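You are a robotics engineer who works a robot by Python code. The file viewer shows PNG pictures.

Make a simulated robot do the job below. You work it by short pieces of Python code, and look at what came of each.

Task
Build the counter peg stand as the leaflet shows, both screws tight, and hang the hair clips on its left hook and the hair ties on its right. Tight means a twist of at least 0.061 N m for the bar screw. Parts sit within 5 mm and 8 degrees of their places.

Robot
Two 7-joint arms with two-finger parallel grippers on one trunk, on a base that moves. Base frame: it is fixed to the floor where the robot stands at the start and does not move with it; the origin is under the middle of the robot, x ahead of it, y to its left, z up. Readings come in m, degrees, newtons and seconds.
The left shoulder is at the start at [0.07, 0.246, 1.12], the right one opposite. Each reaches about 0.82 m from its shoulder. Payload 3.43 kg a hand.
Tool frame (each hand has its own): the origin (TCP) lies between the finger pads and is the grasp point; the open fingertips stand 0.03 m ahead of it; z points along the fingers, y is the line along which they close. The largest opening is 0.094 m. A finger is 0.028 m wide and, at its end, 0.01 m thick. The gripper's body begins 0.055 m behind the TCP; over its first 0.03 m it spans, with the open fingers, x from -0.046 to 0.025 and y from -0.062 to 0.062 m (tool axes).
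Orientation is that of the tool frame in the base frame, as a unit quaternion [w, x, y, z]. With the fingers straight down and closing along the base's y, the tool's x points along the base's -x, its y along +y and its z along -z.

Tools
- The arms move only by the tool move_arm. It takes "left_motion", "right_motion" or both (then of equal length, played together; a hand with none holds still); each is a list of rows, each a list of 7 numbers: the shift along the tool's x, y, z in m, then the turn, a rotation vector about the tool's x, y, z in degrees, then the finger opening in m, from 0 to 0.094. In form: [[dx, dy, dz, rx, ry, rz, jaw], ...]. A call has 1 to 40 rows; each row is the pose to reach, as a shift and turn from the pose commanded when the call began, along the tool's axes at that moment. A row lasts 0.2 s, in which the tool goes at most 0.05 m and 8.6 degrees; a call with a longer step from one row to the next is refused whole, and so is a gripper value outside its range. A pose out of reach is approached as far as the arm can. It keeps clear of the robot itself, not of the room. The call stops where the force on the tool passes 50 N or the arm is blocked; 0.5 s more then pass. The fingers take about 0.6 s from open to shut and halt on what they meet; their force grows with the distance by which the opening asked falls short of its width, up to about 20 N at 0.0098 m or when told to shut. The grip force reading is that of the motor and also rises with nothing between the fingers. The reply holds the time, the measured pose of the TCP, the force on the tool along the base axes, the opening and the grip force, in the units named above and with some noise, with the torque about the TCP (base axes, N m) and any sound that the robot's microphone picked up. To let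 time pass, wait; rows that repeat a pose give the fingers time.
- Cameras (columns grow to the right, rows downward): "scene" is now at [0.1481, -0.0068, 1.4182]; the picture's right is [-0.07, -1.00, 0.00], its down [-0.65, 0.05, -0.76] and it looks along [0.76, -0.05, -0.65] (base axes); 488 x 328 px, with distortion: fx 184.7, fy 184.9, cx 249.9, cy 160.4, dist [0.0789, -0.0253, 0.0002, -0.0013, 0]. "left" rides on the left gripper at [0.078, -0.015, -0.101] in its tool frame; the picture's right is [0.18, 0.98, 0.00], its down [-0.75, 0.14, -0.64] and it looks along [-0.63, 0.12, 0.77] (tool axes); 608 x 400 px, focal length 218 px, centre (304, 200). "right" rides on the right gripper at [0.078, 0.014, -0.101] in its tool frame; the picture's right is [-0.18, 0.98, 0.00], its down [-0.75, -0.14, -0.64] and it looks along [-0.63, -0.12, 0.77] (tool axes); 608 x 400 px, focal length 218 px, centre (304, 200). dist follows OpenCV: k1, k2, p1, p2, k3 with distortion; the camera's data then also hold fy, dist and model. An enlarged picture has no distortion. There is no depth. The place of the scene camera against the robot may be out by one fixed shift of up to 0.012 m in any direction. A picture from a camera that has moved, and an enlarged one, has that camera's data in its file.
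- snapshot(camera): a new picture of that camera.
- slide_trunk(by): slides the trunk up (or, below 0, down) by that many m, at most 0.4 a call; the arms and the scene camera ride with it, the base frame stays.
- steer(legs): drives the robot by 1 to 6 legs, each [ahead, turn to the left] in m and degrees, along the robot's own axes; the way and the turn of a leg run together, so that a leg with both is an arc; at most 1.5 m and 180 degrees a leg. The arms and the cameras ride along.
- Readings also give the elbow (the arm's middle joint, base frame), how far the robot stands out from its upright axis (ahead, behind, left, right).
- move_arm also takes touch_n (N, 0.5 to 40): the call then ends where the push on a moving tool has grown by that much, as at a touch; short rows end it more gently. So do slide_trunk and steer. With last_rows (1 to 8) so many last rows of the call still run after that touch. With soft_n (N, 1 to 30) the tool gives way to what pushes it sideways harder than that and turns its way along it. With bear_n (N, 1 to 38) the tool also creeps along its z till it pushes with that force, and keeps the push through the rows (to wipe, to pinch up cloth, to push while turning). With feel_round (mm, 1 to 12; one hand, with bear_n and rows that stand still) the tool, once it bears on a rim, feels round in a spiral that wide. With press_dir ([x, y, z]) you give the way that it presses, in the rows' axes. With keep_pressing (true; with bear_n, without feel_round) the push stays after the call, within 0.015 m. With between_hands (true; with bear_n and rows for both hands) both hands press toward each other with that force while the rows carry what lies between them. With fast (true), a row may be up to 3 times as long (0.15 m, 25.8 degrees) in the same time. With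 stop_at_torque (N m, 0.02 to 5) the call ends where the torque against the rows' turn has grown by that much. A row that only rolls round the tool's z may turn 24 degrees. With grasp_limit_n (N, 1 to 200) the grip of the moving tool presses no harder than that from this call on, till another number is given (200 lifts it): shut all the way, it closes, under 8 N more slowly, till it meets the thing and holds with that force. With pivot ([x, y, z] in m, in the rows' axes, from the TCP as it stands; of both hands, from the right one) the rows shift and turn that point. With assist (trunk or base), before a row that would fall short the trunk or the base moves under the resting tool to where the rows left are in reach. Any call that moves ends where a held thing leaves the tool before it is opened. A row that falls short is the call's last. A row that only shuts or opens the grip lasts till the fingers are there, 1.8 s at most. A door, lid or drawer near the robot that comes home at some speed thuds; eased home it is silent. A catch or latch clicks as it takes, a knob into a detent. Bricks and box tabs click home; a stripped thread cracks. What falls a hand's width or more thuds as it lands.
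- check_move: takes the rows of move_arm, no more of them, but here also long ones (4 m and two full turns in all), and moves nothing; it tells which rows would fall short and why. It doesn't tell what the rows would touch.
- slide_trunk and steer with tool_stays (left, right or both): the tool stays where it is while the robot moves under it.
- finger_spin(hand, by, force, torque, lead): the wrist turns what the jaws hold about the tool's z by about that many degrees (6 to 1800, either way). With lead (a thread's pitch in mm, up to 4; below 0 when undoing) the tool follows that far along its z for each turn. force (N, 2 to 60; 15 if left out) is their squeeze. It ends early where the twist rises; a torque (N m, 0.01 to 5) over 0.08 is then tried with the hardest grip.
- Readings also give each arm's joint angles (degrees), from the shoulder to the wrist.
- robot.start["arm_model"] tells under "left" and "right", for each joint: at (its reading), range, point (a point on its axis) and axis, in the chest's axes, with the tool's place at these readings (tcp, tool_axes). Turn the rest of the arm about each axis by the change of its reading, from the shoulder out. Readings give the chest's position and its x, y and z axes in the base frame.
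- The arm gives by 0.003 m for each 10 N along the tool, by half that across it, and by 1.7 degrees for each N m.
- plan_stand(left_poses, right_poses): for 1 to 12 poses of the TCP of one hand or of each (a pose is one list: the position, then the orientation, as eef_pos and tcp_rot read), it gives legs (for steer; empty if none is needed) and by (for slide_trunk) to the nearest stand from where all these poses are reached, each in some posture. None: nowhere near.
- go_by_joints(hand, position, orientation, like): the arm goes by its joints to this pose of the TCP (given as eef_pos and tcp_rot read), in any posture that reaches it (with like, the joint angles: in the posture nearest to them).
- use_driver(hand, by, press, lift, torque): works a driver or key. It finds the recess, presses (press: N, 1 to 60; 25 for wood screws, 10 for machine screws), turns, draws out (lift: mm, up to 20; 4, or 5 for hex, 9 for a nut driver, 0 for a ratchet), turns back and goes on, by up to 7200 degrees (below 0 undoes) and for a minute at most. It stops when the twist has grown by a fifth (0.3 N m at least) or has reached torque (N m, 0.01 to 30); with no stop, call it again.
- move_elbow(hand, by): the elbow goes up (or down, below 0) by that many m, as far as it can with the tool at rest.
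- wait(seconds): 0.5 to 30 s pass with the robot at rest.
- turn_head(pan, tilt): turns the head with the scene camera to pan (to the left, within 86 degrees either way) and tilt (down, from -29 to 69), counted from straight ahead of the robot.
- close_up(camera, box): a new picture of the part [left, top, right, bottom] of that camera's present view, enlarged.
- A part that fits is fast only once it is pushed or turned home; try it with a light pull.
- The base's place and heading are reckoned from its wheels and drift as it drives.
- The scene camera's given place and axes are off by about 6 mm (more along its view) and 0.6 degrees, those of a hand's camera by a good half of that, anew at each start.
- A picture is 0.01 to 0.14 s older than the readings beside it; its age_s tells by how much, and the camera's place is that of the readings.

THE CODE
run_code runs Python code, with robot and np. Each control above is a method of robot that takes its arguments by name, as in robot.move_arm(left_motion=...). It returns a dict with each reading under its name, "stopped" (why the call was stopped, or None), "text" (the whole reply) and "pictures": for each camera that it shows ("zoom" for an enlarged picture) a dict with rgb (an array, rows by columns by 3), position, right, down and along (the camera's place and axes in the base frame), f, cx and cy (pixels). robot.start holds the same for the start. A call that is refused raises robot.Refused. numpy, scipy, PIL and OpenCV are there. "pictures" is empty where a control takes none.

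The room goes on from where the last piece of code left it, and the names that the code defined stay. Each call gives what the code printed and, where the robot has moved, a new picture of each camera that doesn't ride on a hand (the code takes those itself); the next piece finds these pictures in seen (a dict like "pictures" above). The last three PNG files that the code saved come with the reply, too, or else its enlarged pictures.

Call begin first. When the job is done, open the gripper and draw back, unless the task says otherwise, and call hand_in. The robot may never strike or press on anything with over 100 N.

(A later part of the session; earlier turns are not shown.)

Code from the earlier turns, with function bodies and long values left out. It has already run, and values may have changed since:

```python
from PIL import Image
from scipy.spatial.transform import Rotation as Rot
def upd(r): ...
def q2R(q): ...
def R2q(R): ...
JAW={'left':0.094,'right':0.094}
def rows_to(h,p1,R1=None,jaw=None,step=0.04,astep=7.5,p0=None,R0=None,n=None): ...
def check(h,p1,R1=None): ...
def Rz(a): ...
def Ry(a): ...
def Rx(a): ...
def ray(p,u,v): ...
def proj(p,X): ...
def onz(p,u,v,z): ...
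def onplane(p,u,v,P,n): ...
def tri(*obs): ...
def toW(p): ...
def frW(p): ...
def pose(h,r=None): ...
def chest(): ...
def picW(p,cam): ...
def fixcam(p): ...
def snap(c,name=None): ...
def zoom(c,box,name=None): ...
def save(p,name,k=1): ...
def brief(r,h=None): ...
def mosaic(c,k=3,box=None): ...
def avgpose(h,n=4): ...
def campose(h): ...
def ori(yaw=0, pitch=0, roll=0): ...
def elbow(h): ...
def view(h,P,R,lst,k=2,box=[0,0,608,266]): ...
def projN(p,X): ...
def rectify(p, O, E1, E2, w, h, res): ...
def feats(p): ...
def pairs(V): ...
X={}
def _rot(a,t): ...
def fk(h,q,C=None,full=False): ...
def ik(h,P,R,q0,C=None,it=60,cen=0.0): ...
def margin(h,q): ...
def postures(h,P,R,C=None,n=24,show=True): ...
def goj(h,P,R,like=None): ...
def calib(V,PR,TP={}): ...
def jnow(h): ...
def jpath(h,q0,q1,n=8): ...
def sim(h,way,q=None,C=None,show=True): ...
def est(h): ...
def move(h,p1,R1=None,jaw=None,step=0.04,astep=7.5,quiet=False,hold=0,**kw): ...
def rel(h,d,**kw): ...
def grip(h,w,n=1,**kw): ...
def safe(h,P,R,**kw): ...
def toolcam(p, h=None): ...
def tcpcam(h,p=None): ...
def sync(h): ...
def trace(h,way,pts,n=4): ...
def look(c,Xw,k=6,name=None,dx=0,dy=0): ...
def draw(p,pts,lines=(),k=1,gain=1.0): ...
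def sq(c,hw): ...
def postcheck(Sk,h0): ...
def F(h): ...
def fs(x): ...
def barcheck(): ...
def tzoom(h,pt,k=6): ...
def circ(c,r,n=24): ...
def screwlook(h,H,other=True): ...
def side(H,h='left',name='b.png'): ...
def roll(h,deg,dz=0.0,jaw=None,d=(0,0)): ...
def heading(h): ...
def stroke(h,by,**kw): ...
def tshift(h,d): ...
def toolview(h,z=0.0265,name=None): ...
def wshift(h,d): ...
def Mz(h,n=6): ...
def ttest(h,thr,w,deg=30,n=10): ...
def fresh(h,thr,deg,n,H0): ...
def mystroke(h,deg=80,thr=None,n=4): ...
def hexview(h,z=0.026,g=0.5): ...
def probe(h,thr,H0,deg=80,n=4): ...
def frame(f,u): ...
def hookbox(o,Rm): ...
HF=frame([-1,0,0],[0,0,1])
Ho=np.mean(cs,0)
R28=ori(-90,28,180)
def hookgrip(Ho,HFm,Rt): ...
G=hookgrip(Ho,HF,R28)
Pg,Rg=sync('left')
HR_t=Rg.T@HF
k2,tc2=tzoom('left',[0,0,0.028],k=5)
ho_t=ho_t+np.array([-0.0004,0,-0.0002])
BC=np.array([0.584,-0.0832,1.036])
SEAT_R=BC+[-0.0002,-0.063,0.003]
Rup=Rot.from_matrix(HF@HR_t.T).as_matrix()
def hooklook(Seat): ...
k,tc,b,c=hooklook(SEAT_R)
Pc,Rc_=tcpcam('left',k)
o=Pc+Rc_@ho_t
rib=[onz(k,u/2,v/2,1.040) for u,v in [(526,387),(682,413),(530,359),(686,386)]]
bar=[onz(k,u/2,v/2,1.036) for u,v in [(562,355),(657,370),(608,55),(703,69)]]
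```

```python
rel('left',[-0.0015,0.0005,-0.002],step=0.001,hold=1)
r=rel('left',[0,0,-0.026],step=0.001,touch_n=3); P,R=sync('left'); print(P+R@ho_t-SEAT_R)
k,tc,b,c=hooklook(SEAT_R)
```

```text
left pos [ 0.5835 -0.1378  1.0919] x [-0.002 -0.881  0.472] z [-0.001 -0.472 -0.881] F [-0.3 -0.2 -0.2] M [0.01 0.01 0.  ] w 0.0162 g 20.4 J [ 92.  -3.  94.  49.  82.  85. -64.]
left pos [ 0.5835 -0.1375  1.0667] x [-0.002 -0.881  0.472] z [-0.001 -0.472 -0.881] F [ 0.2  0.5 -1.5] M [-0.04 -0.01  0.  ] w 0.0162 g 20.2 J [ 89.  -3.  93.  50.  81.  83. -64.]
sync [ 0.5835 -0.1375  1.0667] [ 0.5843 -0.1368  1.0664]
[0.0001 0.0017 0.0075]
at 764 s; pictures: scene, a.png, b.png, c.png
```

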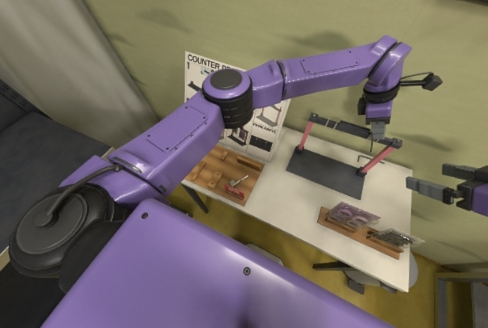

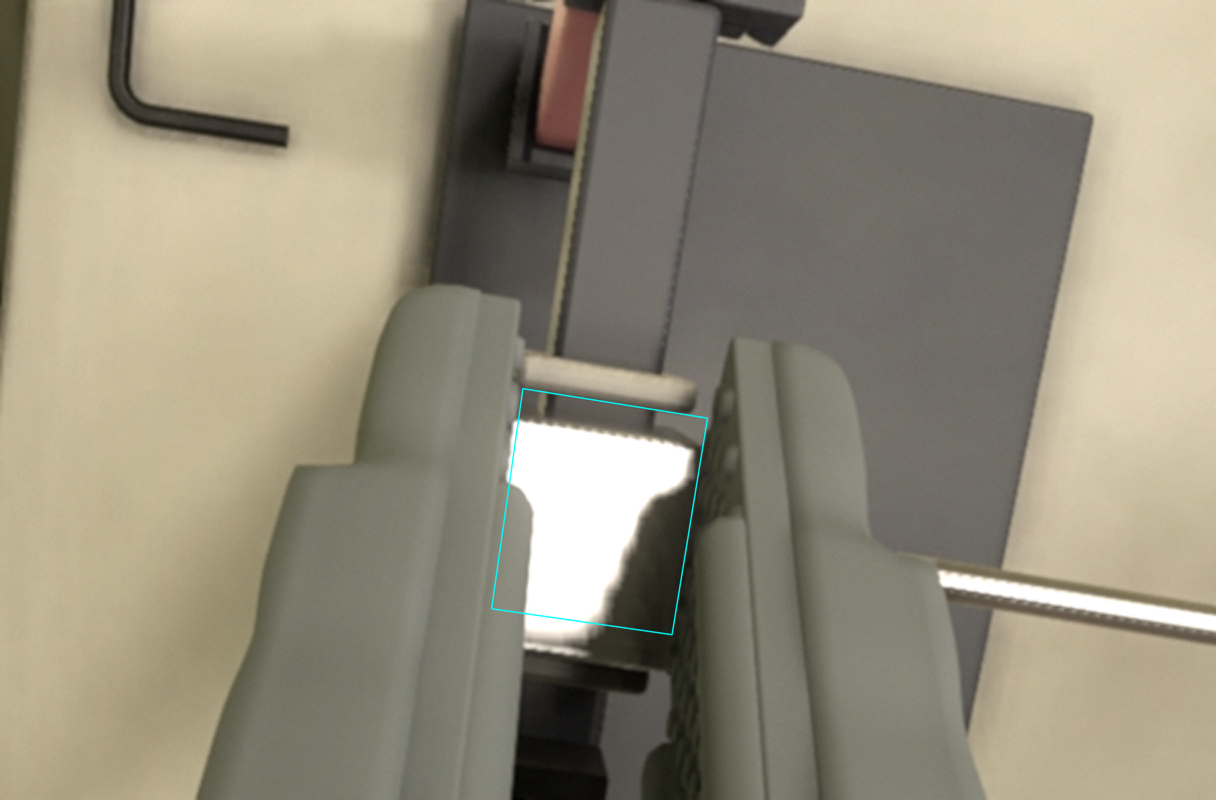

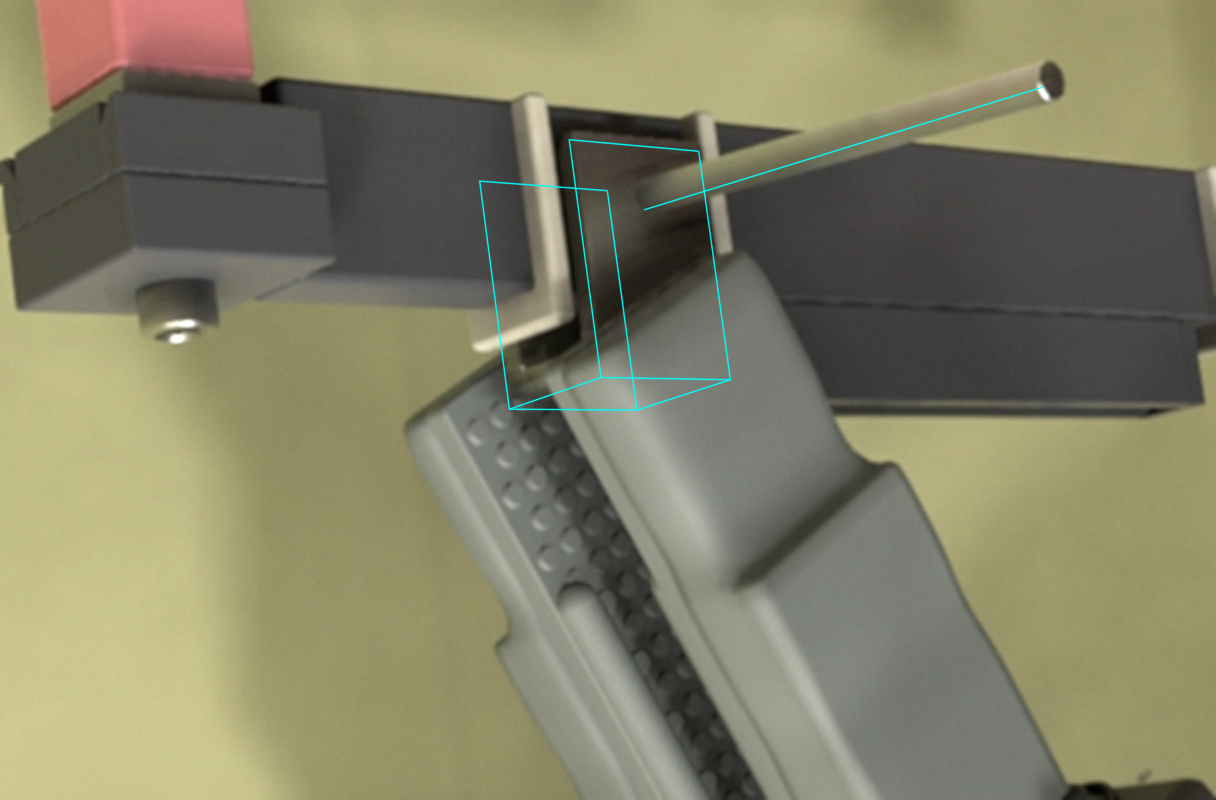

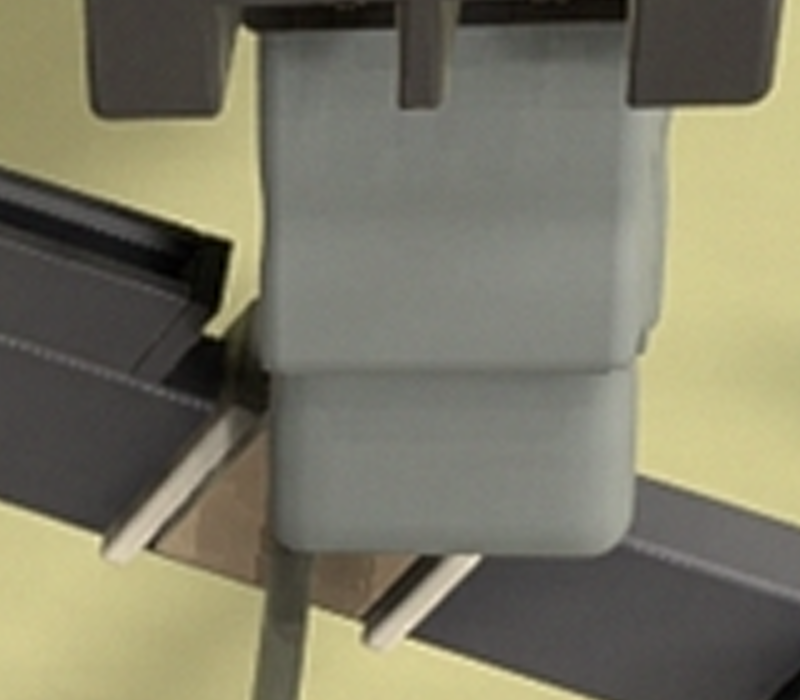

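```python
r=rel('left',[0,-0.0004,-0.009],step=0.001,touch_n=3); P,R=sync('left'); print(P+R@ho_t-SEAT_R)
upd(robot.move_arm(left_motion=[[0,0,0,0,0,0,w] for w in [0.014,0.018,0.026]])); JAW['left']=0.026
rel('left',-0.03*R[:,2],step=0.01,hold=1)
k=look('left',SEAT_R,k=4); b=look('right',SEAT_R,k=6)
Image.fromarray(draw(k,[],hookbox(SEAT_R,HF)[:4],gain=1.3,k=2)).save('a.png'); Image.fromarray(draw(b,[],gain=1.4,k=2)[::-1,::-1]).save('b.png')
```

```text
left pos [ 0.5842 -0.1376  1.0628] x [-0.002 -0.881  0.472] z [-0.001 -0.472 -0.881] F [-0.2 -0.3 -0.4] M [-0.01 -0.    0.02] w 0.0162 g 19.9 J [ 89.  -3.  93.  49.  81.  83. -64.]
STOPPED: stopped in row 6 (left hand): the force on the tool changed by as much as was asked; the commanded pose now lies on the row's line, as far along as the tool got
  > stopped in row 6 (left hand): the force on the tool changed by as much as was asked; the commanded pose now lies on the row's line, as far along as the tool got
sync [ 0.5842 -0.1376  1.0628] [ 0.5839 -0.1373  1.0645]
[0.0002 0.0014 0.0046]
left pos [ 0.5837 -0.1244  1.0909] x [-0.002 -0.881  0.472] z [-0.001 -0.472 -0.881] F [ 0.2 -0.1  0.1] M [-0.01  0.01  0.  ] w 0.0262 g 0.0 J [ 92.  -0.  94.  53.  82.  85. -64.]
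at 768 s; pictures: scene, a.png, b.png
```

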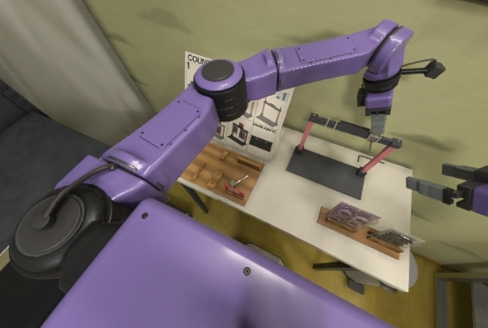

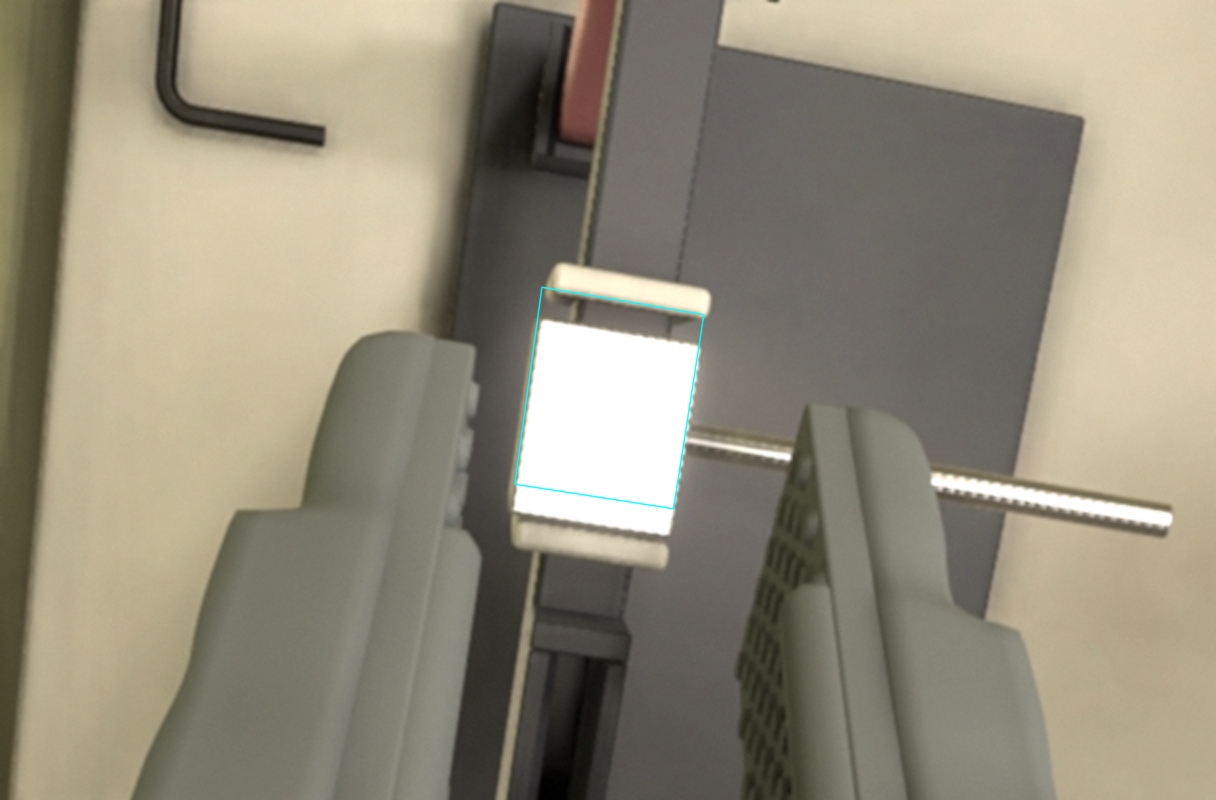

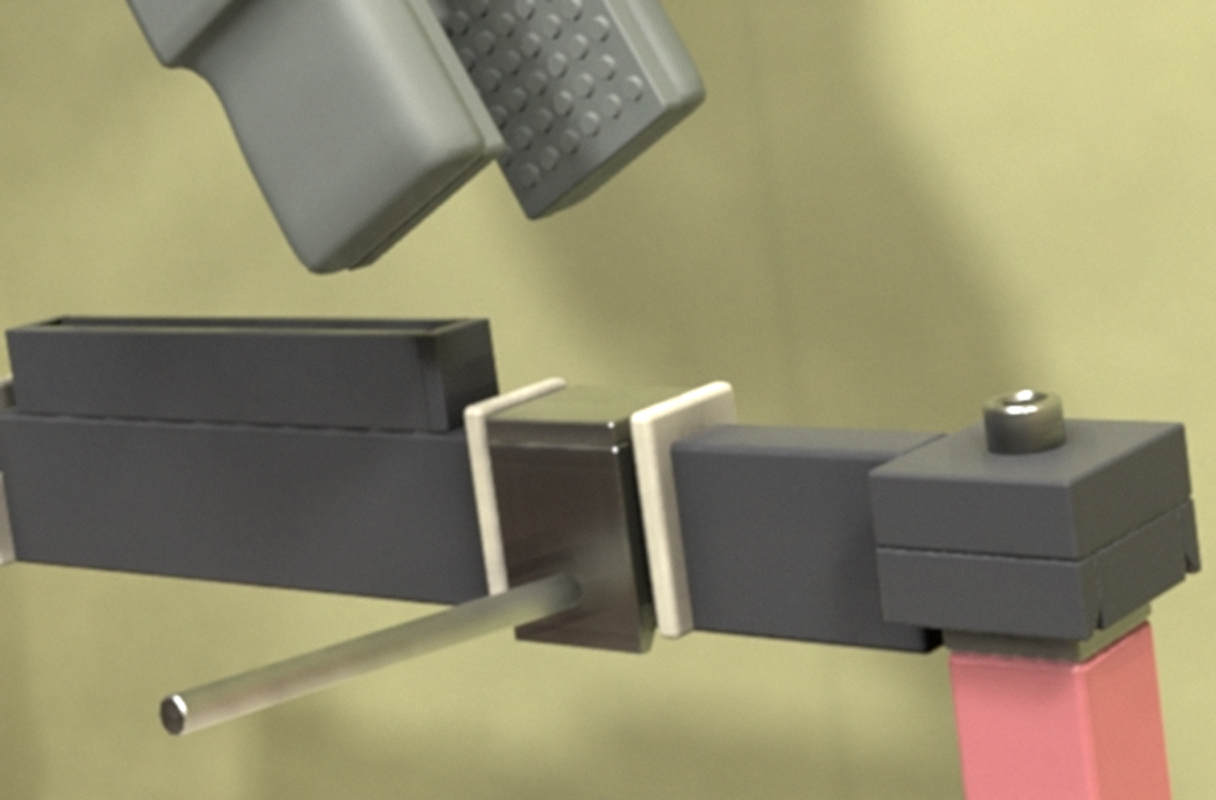

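```python
Rsg=ori(-90.4,20,180)
safe('left',[0.50,-0.03,1.11],Rup)
safe('left',[0.36,0.16,1.02],Rsg,jaw=0.02)
SG=np.array([0.3064,0.194,0.8862])
safe('left',SG+[0,0,0.03]-0.03*Rsg[:,2],Rsg,step=0.025,hold=2); sync('left')
k=look('left',SG+[0,0,-0.02],k=3); Image.fromarray(draw(k,[X['signTL'],X['signTR']],k=2,gain=1.2)).save('a.png')
c=look('scene',SG+[0.02,0,-0.03],k=6); Image.fromarray(draw(c,[X['signTL'],X['signTR']],k=2,gain=1.2)).save('b.png')
```

```text
left pos [ 0.4992 -0.0316  1.1084] x [-0.003 -0.877  0.48 ] z [ 0.005 -0.48  -0.877] F [ 0.3  0.1 -0.3] M [-0.01  0.03  0.04] w 0.0262 g 0.0 J [ 92.  28.  95.  94.  80.  83. -48.]
   elbow [0.34 0.35 1.24]
left pos [0.3577 0.1602 1.0197] x [-0.004 -0.94   0.34 ] z [-0.003 -0.34  -0.94 ] F [-0.6 -0.2  0.3] M [-0.01 -0.01  0.  ] w 0.0202 g 0.1 J [ 90.  72.  85. 137.  72.  81. -51.]
   elbow [0.19 0.51 1.22]
left pos [0.3079 0.2064 0.9457] x [-0.004 -0.941  0.339] z [-0.004 -0.339 -0.941] F [-0.3  0.3  0.1] M [-0.01  0.02  0.01] w 0.0202 g 0.2 J [ 82.  86.  75. 143.  63.  71. -55.]
   elbow [0.12 0.53 1.21]
sync [0.3079 0.2064 0.9457] [0.3093 0.2079 0.9451]
at 773 s; pictures: scene, a.png, b.png
```

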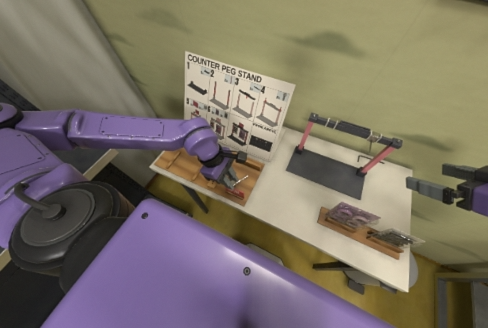

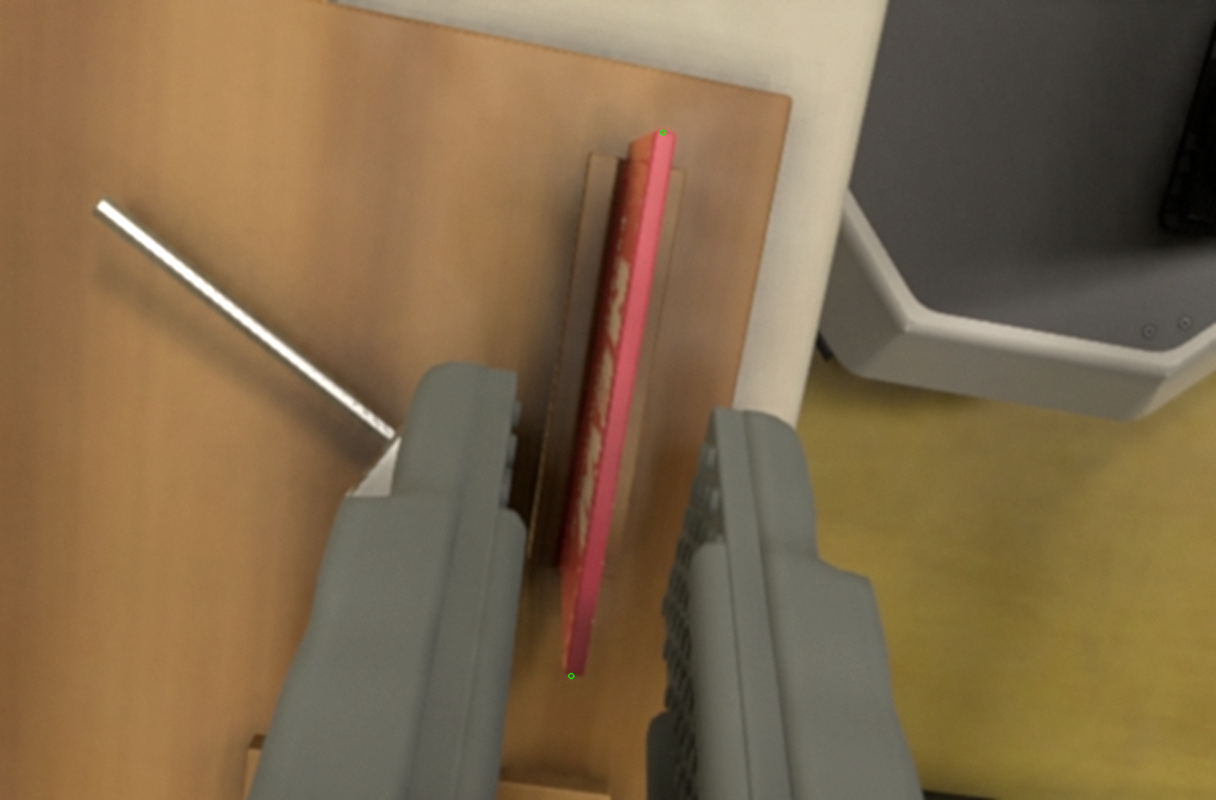

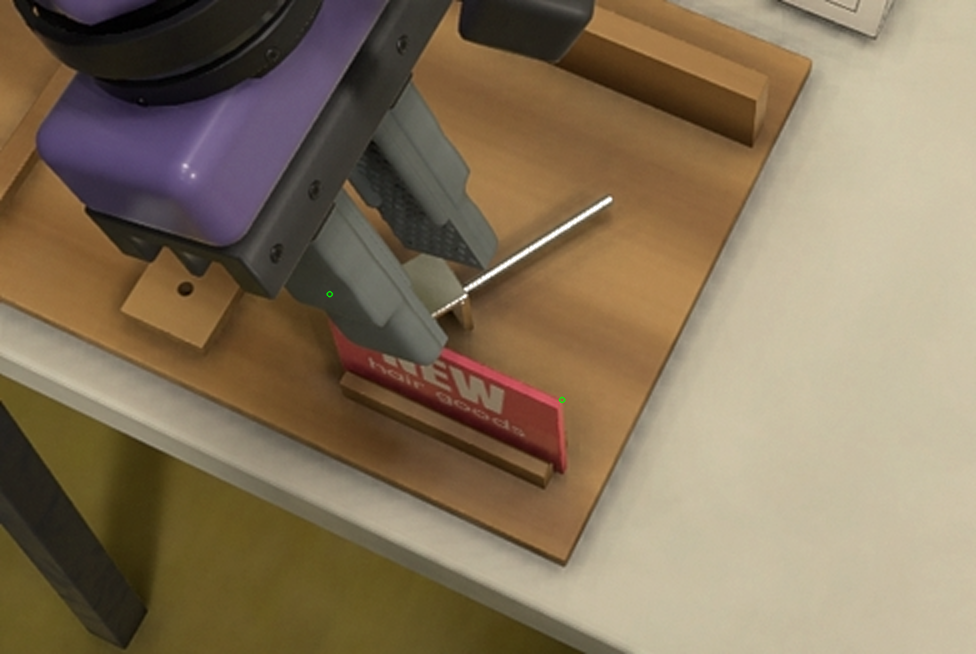

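```python
print([onz(k,u/2,v/2,0.8862) for u,v in [(656,131),(676,134),(567,673),(584,675)]], onz(k,632/2,143/2,0.829))
G=SG+[-0.0003,0,-0.012]-0.03*Rsg[:,2]
safe('left',G+[0,0,0.02],Rsg,step=0.008,hold=1); sync('left')
r=move('left',G,Rsg,step=0.003,touch_n=2.5)
grip('left',0.0); Pg,Rg=sync('left')
k1,tc1=tzoom('left',[0,0,0.03],k=3)
r=rel('left',[0,0,0.02],step=0.003,touch_n=4)
safe('left',est('left')[0]+[0.05,-0.05,0.06],Rsg)
k2,tc2=tzoom('left',[0,0,0.03],k=3)
st_t=Rg.T@(np.array([Pg[0],0.194,0.8862])-Pg); st_t[1]=0; SF=np.array([Rg.T@Rz(-0.4)@v for v in np.eye(3)]).T
def signbox(o,Rm,hh=0.057):
    c=[o+Rm@np.array([a*0.0015,b*0.0378,z]) for z in [0,-hh] for a,b in [(1,1),(1,-1),(-1,-1),(-1,1)]]
    return [(c[i],c[(i+1)%4]) for i in range(4)]+[(c[i],c[i+4]) for i in range(4)]+[(c[4+i],c[4+(i+1)%4]) for i in range(4)]
Image.fromarray(np.hstack([draw(t,[],signbox(st_t,SF),gain=1.2,k=1.5) for t in [tc1,tc2]])).save('a.png')
```

```text
[array([0.307 , 0.1564, 0.8862]), array([0.3044, 0.1563, 0.8862]), array([0.3074, 0.2312, 0.8862]), array([0.3049, 0.2312, 0.8862])] [0.3067 0.1562 0.829 ]
left pos [0.3076 0.2029 0.9221] x [-0.012 -0.941  0.339] z [-0.006 -0.339 -0.941] F [-0.5  0.4 -0.8] M [0. 0. 0.] w 0.0202 g 0.1 J [ 80.  84.  72. 141.  60.  67. -53.]
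   elbow [0.13 0.53 1.2 ]
sync [0.3076 0.2029 0.9221] [0.3076 0.203  0.9225]
left pos [0.3045 0.2037 0.9023] x [-0.004 -0.938  0.346] z [ 0.003 -0.346 -0.938] F [-0.1 -0.7 -0.4] M [-0.01 -0.01  0.01] w 0.0202 g 0.1 J [ 78.  83.  70. 140.  59.  63. -52.]
left pos [0.3048 0.2035 0.9019] x [-0.004 -0.938  0.346] z [ 0.003 -0.346 -0.938] F [1.  0.  0.1] M [0.   0.   0.01] w 0.0019 g 19.7 J [ 78.  83.  70. 139.  59.  63. -52.]
sync [0.3048 0.2035 0.9019] [0.3061 0.2045 0.9026]
left pos [0.3055 0.2034 0.9219] x [-0.004 -0.938  0.346] z [ 0.003 -0.346 -0.938] F [ 0.6 -0.3  0.5] M [ 0.01 -0.01  0.  ] w 0.0019 g 20.5 J [ 80.  85.  72. 142.  60.  66. -53.]
left pos [0.3519 0.155  0.9823] x [-0.005 -0.939  0.343] z [ 0.    -0.343 -0.939] F [-0.  -0.7  0.2] M [0.   0.06 0.01] w 0.0019 g 20.4 J [ 88.  71.  80. 137.  68.  76. -48.]
   elbow [0.19 0.51 1.21]
at 779 s; pictures: scene, a.png
```

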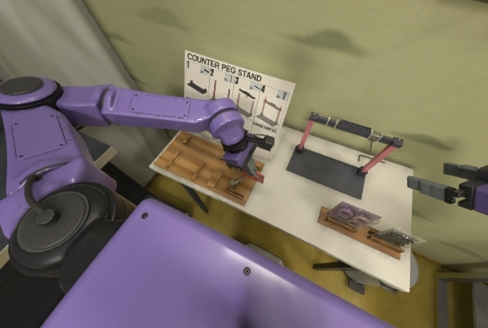

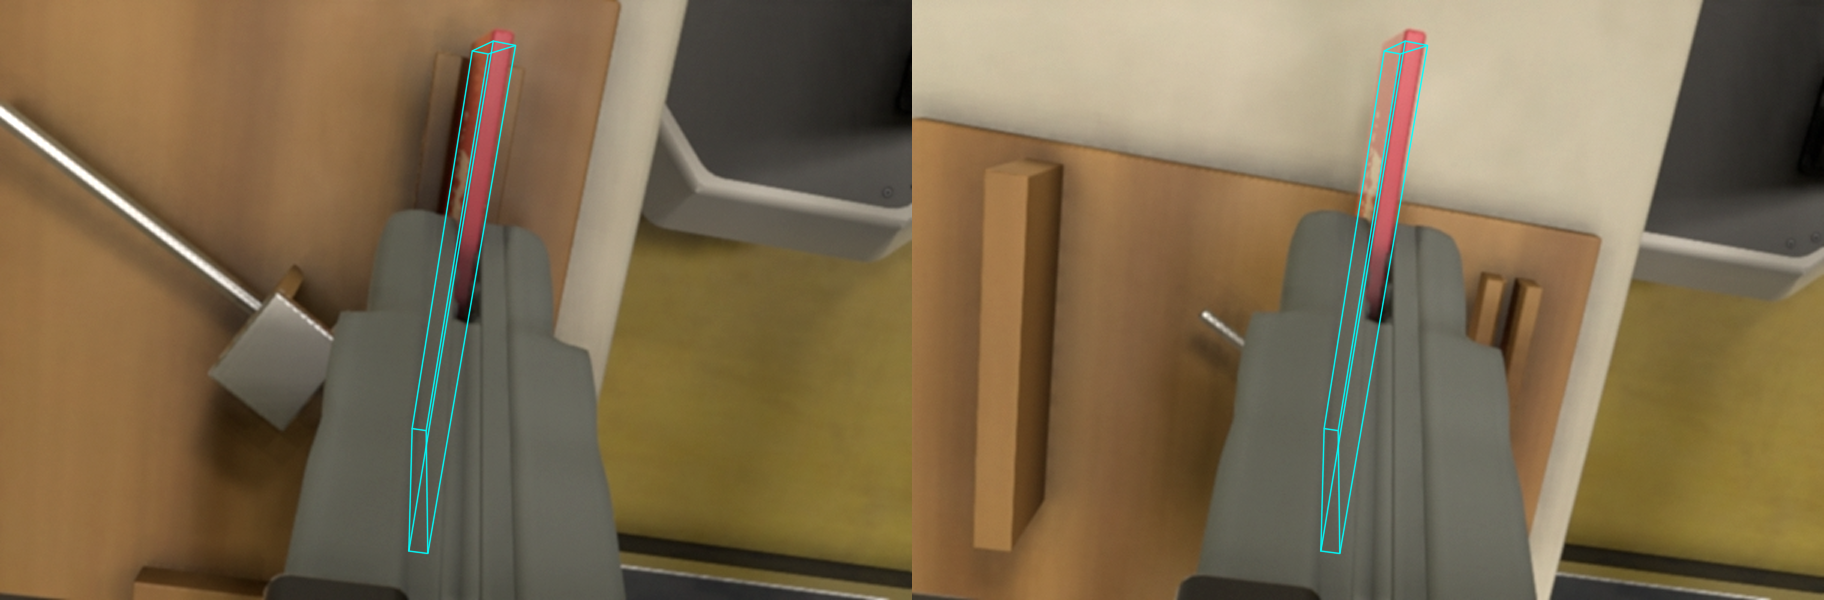

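```python
st_t=st_t+Rg.T@np.array([0,-0.0014,0]); st_t[1]=0
SLOT=np.array([0.5834,-0.0824,1.048]); SFw=Rz(-0.15)
Rsn=Rot.from_matrix(SFw@SF.T).as_matrix()
safe('left',[0.45,0.02,1.13],Rsn)
safe('left',SLOT+[-0.02,0,0.072]-Rsn@st_t,Rsn,step=0.03)
safe('left',SLOT+[0,0,0.062]-Rsn@st_t,Rsn,step=0.006,hold=2); P,R=sync('left')
def signlook():
    P,R=est('left'); o=P+R@st_t
    k=look('left',SLOT+[0,-0.03,0],k=5); b=look('right',SLOT+[0,0,0.01],k=5); c=look('scene',SLOT+[0,0,0.01],k=6)
    Image.fromarray(draw(k,[],[],gain=1.5,k=2)).save('a.png')
    Image.fromarray(draw(b,[],signbox(o,R@SF),gain=1.4,k=2)).save('b.png')
    Image.fromarray(draw(c,[],[],k=2.5,gain=1.5)).save('c.png')
    return k,b,c
k,b,c=signlook()
```

```text
left pos [0.4507 0.0203 1.1348] x [-0.003 -0.938  0.346] z [ 0.    -0.346 -0.938] F [ 0.   0.  -0.1] M [ 0.01  0.03 -0.01] w 0.0019 g 20.3 J [103.  36.  91. 106.  82.  91. -46.]
   elbow [0.32 0.39 1.28]
left pos [ 0.5659 -0.0746  1.1327] x [-0.    -0.939  0.343] z [ 0.007 -0.343 -0.939] F [ 0.7 -0.9  0.1] M [-0.01 -0.01  0.03] w 0.0019 g 20.1 J [101.   7.  89.  64.  82.  94. -62.]
   elbow [0.36 0.25 1.28]
left pos [ 0.5812 -0.0699  1.1252] x [-0.    -0.939  0.345] z [ 0.007 -0.345 -0.938] F [ 0.3  0.1 -0.5] M [-0.01 -0.01 -0.02] w 0.0019 g 19.8 J [100.   6.  89.  58.  82.  94. -66.]
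   elbow [0.36 0.24 1.27]
sync [ 0.5812 -0.0699  1.1252] [ 0.5842 -0.0698  1.1253]
at 785 s; pictures: scene, a.png, b.png, c.png
```

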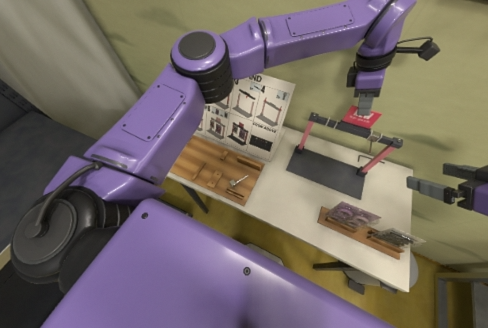

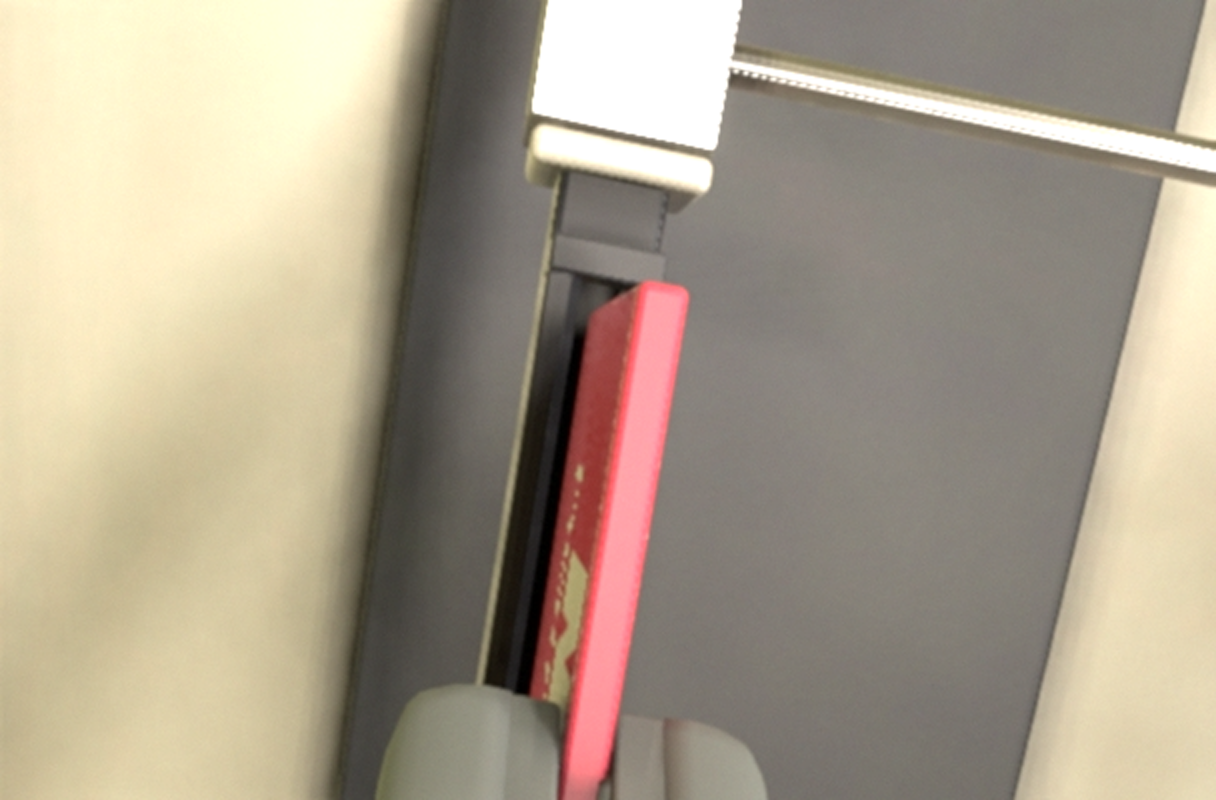

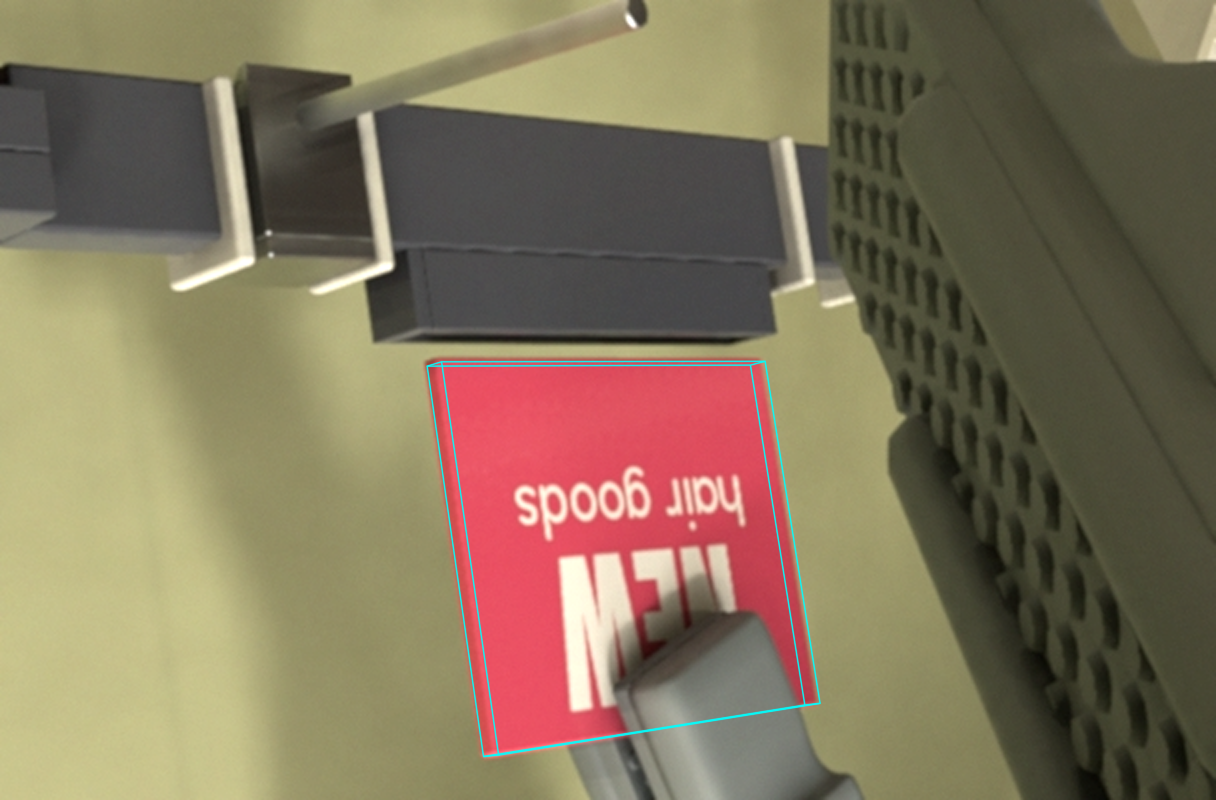

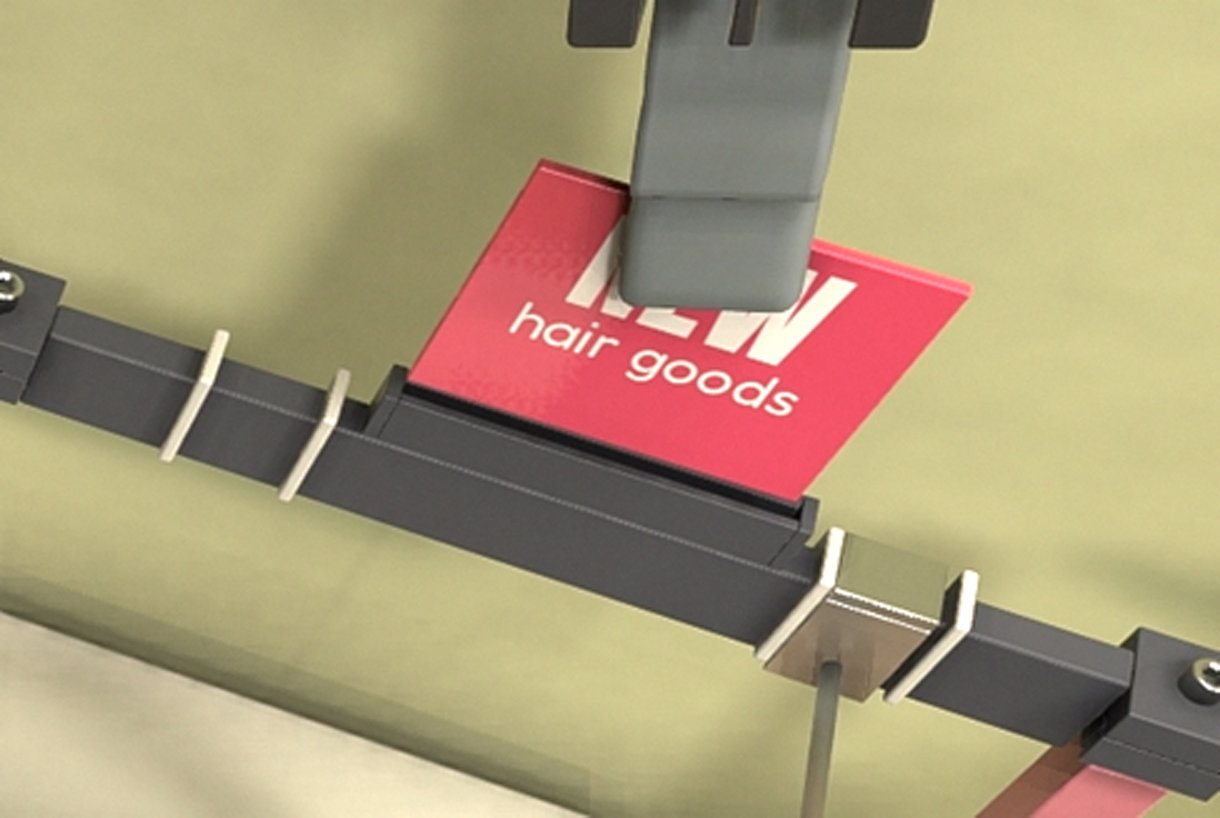

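```python
print(pose('left'), pose('right'))
```

```text
(array([ 0.5812, -0.0699,  1.1252]), array([[-0.0002, -1.    ,  0.0068],
       [-0.9385, -0.0021, -0.3453],
       [ 0.3453, -0.0065, -0.9385]])) (array([ 0.4623, -0.2697,  1.0819]), array([[-0.5013, -0.7049,  0.5018],
       [-0.5026,  0.7093,  0.4942],
       [-0.7043, -0.0045, -0.7099]]))
at 785 s; pictures: none, as the robot has not moved
```

```python
rel('left',(0,-0.0012,-0.001),step=0.001,hold=1)
k,b,c=signlook()
P,R=est('left'); print(P+R@st_t, R@SF)
```

```text
left pos [ 0.5817 -0.0696  1.1243] x [ 0.003 -0.937  0.349] z [-0.001 -0.349 -0.937] F [ 0.4 -0.3 -1. ] M [-0.04 -0.    0.01] w 0.0019 g 19.9 J [100.   6.  89.  58.  83.  94. -66.]
[ 0.5825 -0.0821  1.1082] [[ 1.      0.0012 -0.0001]
 [-0.0012  1.      0.0004]
 [ 0.0001 -0.0004  1.    ]]
at 786 s; pictures: scene, a.png, b.png, c.png
```

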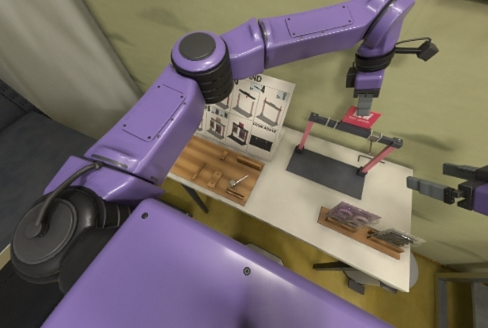

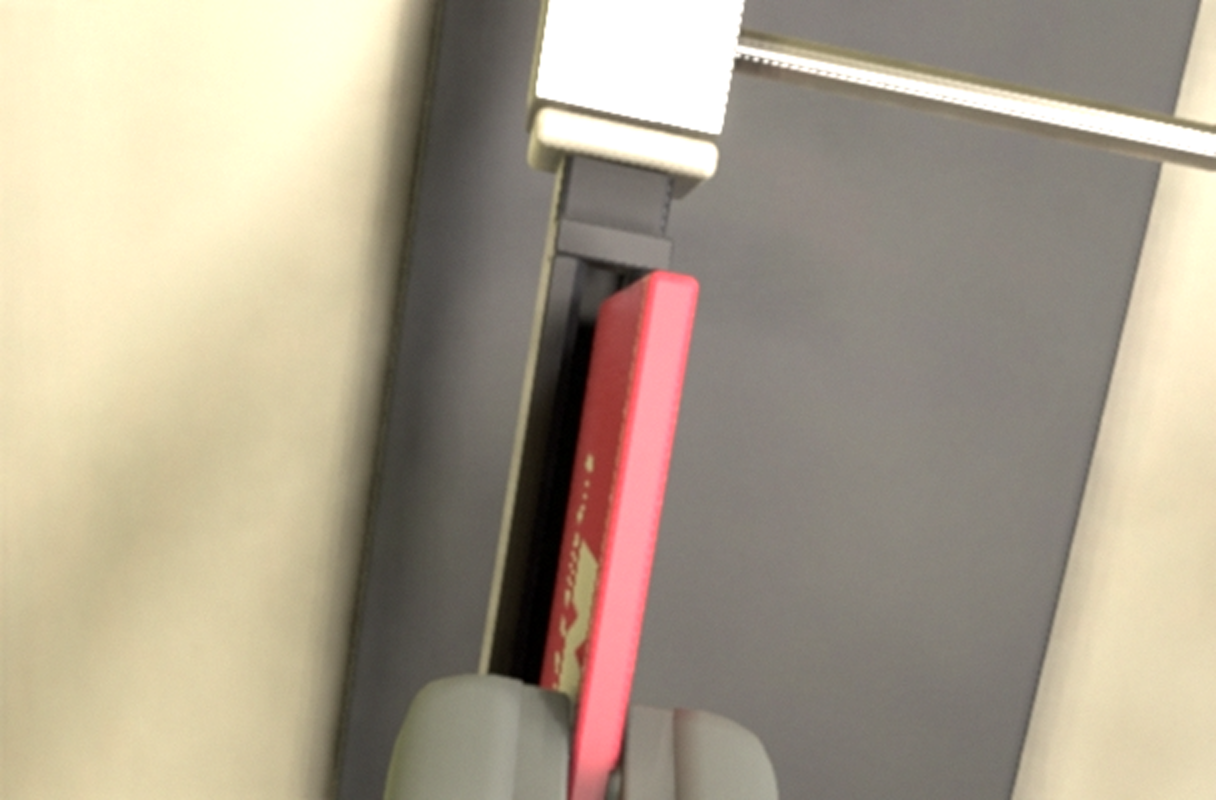

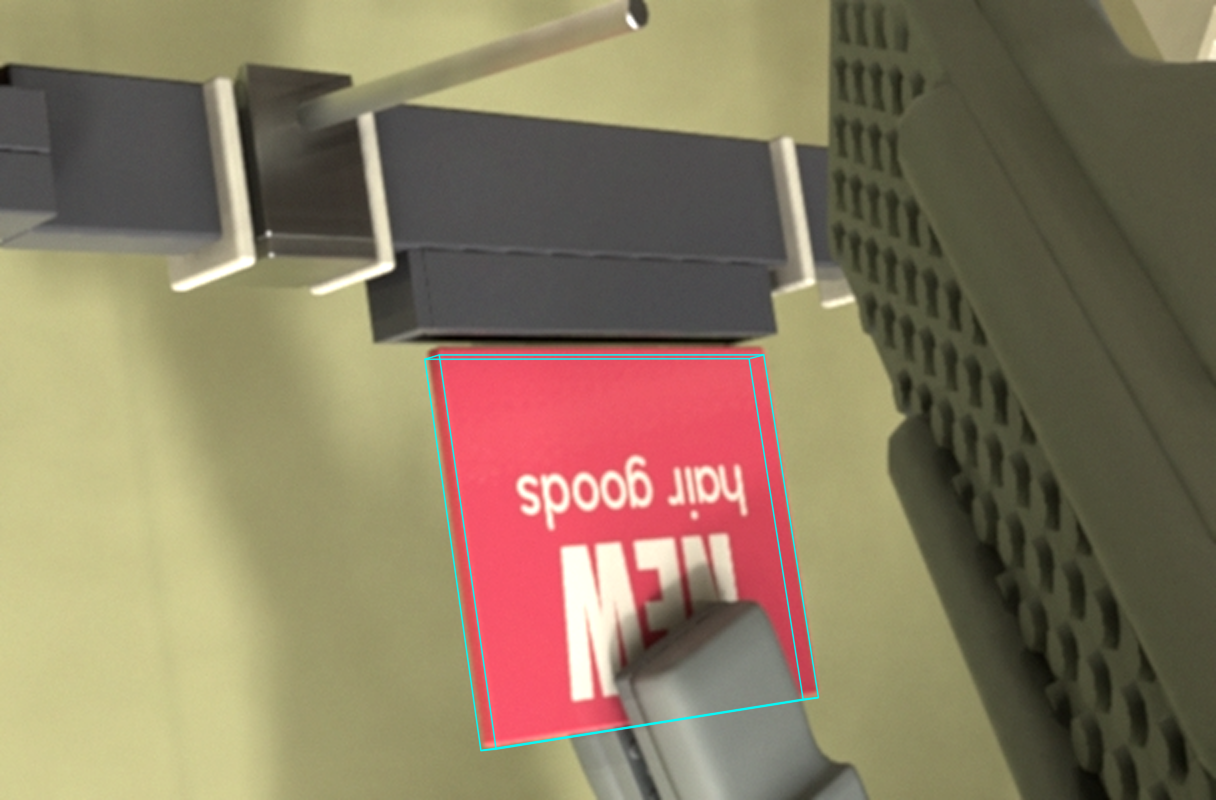

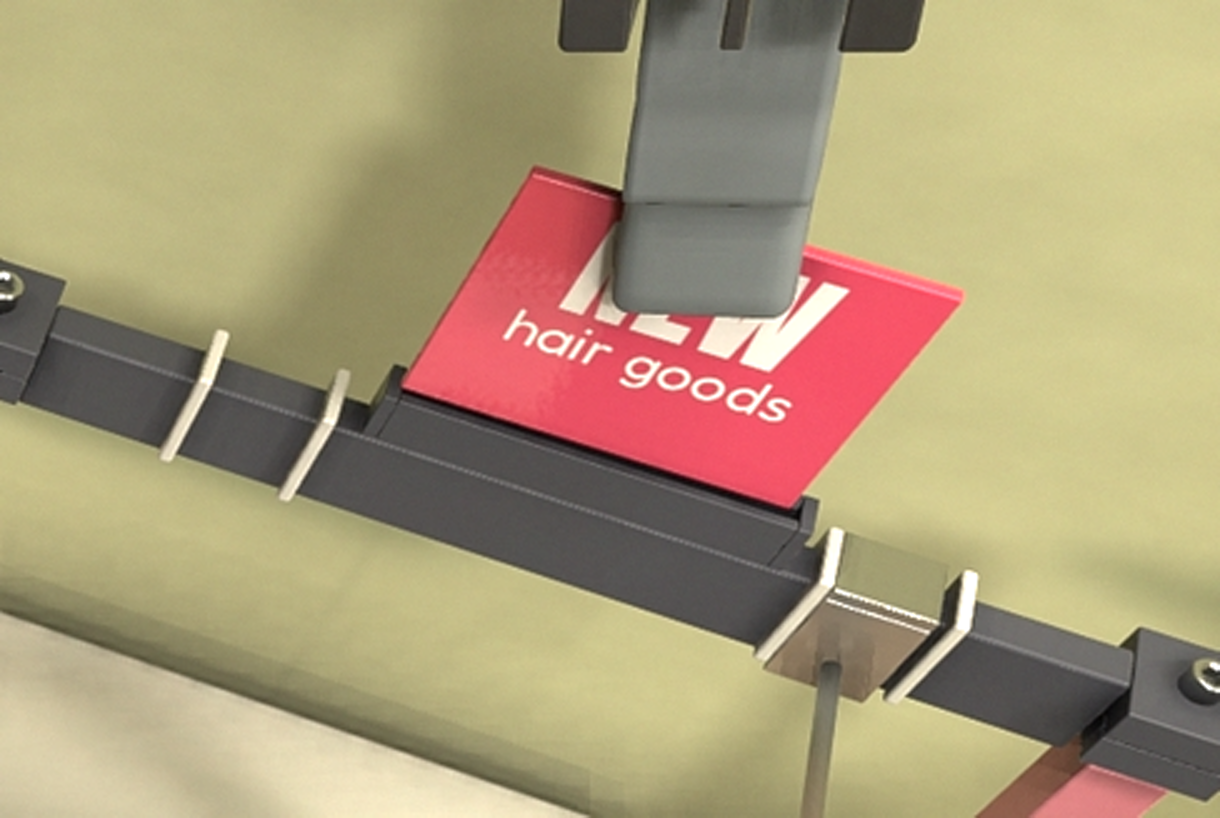

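```python
rel('left',(0,-0.0003,-0.008),step=0.001,touch_n=3)
k,b,c=signlook()
P,R=est('left'); print(P+R@st_t)
```

```text
left pos [ 0.5814 -0.0695  1.1205] x [-0.    -0.937  0.349] z [-0.002 -0.349 -0.937] F [-0.2  1.   0.1] M [ 0.02 -0.01  0.02] w 0.0019 g 20.1 J [ 99.   5.  88.  58.  83.  94. -66.]
STOPPED: stopped in row 5 (left hand): the force on the tool changed by as much as was asked; the commanded pose now lies on the row's line, as far along as the tool got
  > stopped in row 5 (left hand): the force on the tool changed by as much as was asked; the commanded pose now lies on the row's line, as far along as the tool got
[ 0.5814 -0.081   1.1045]
at 788 s; pictures: scene, a.png, b.png, c.png
```

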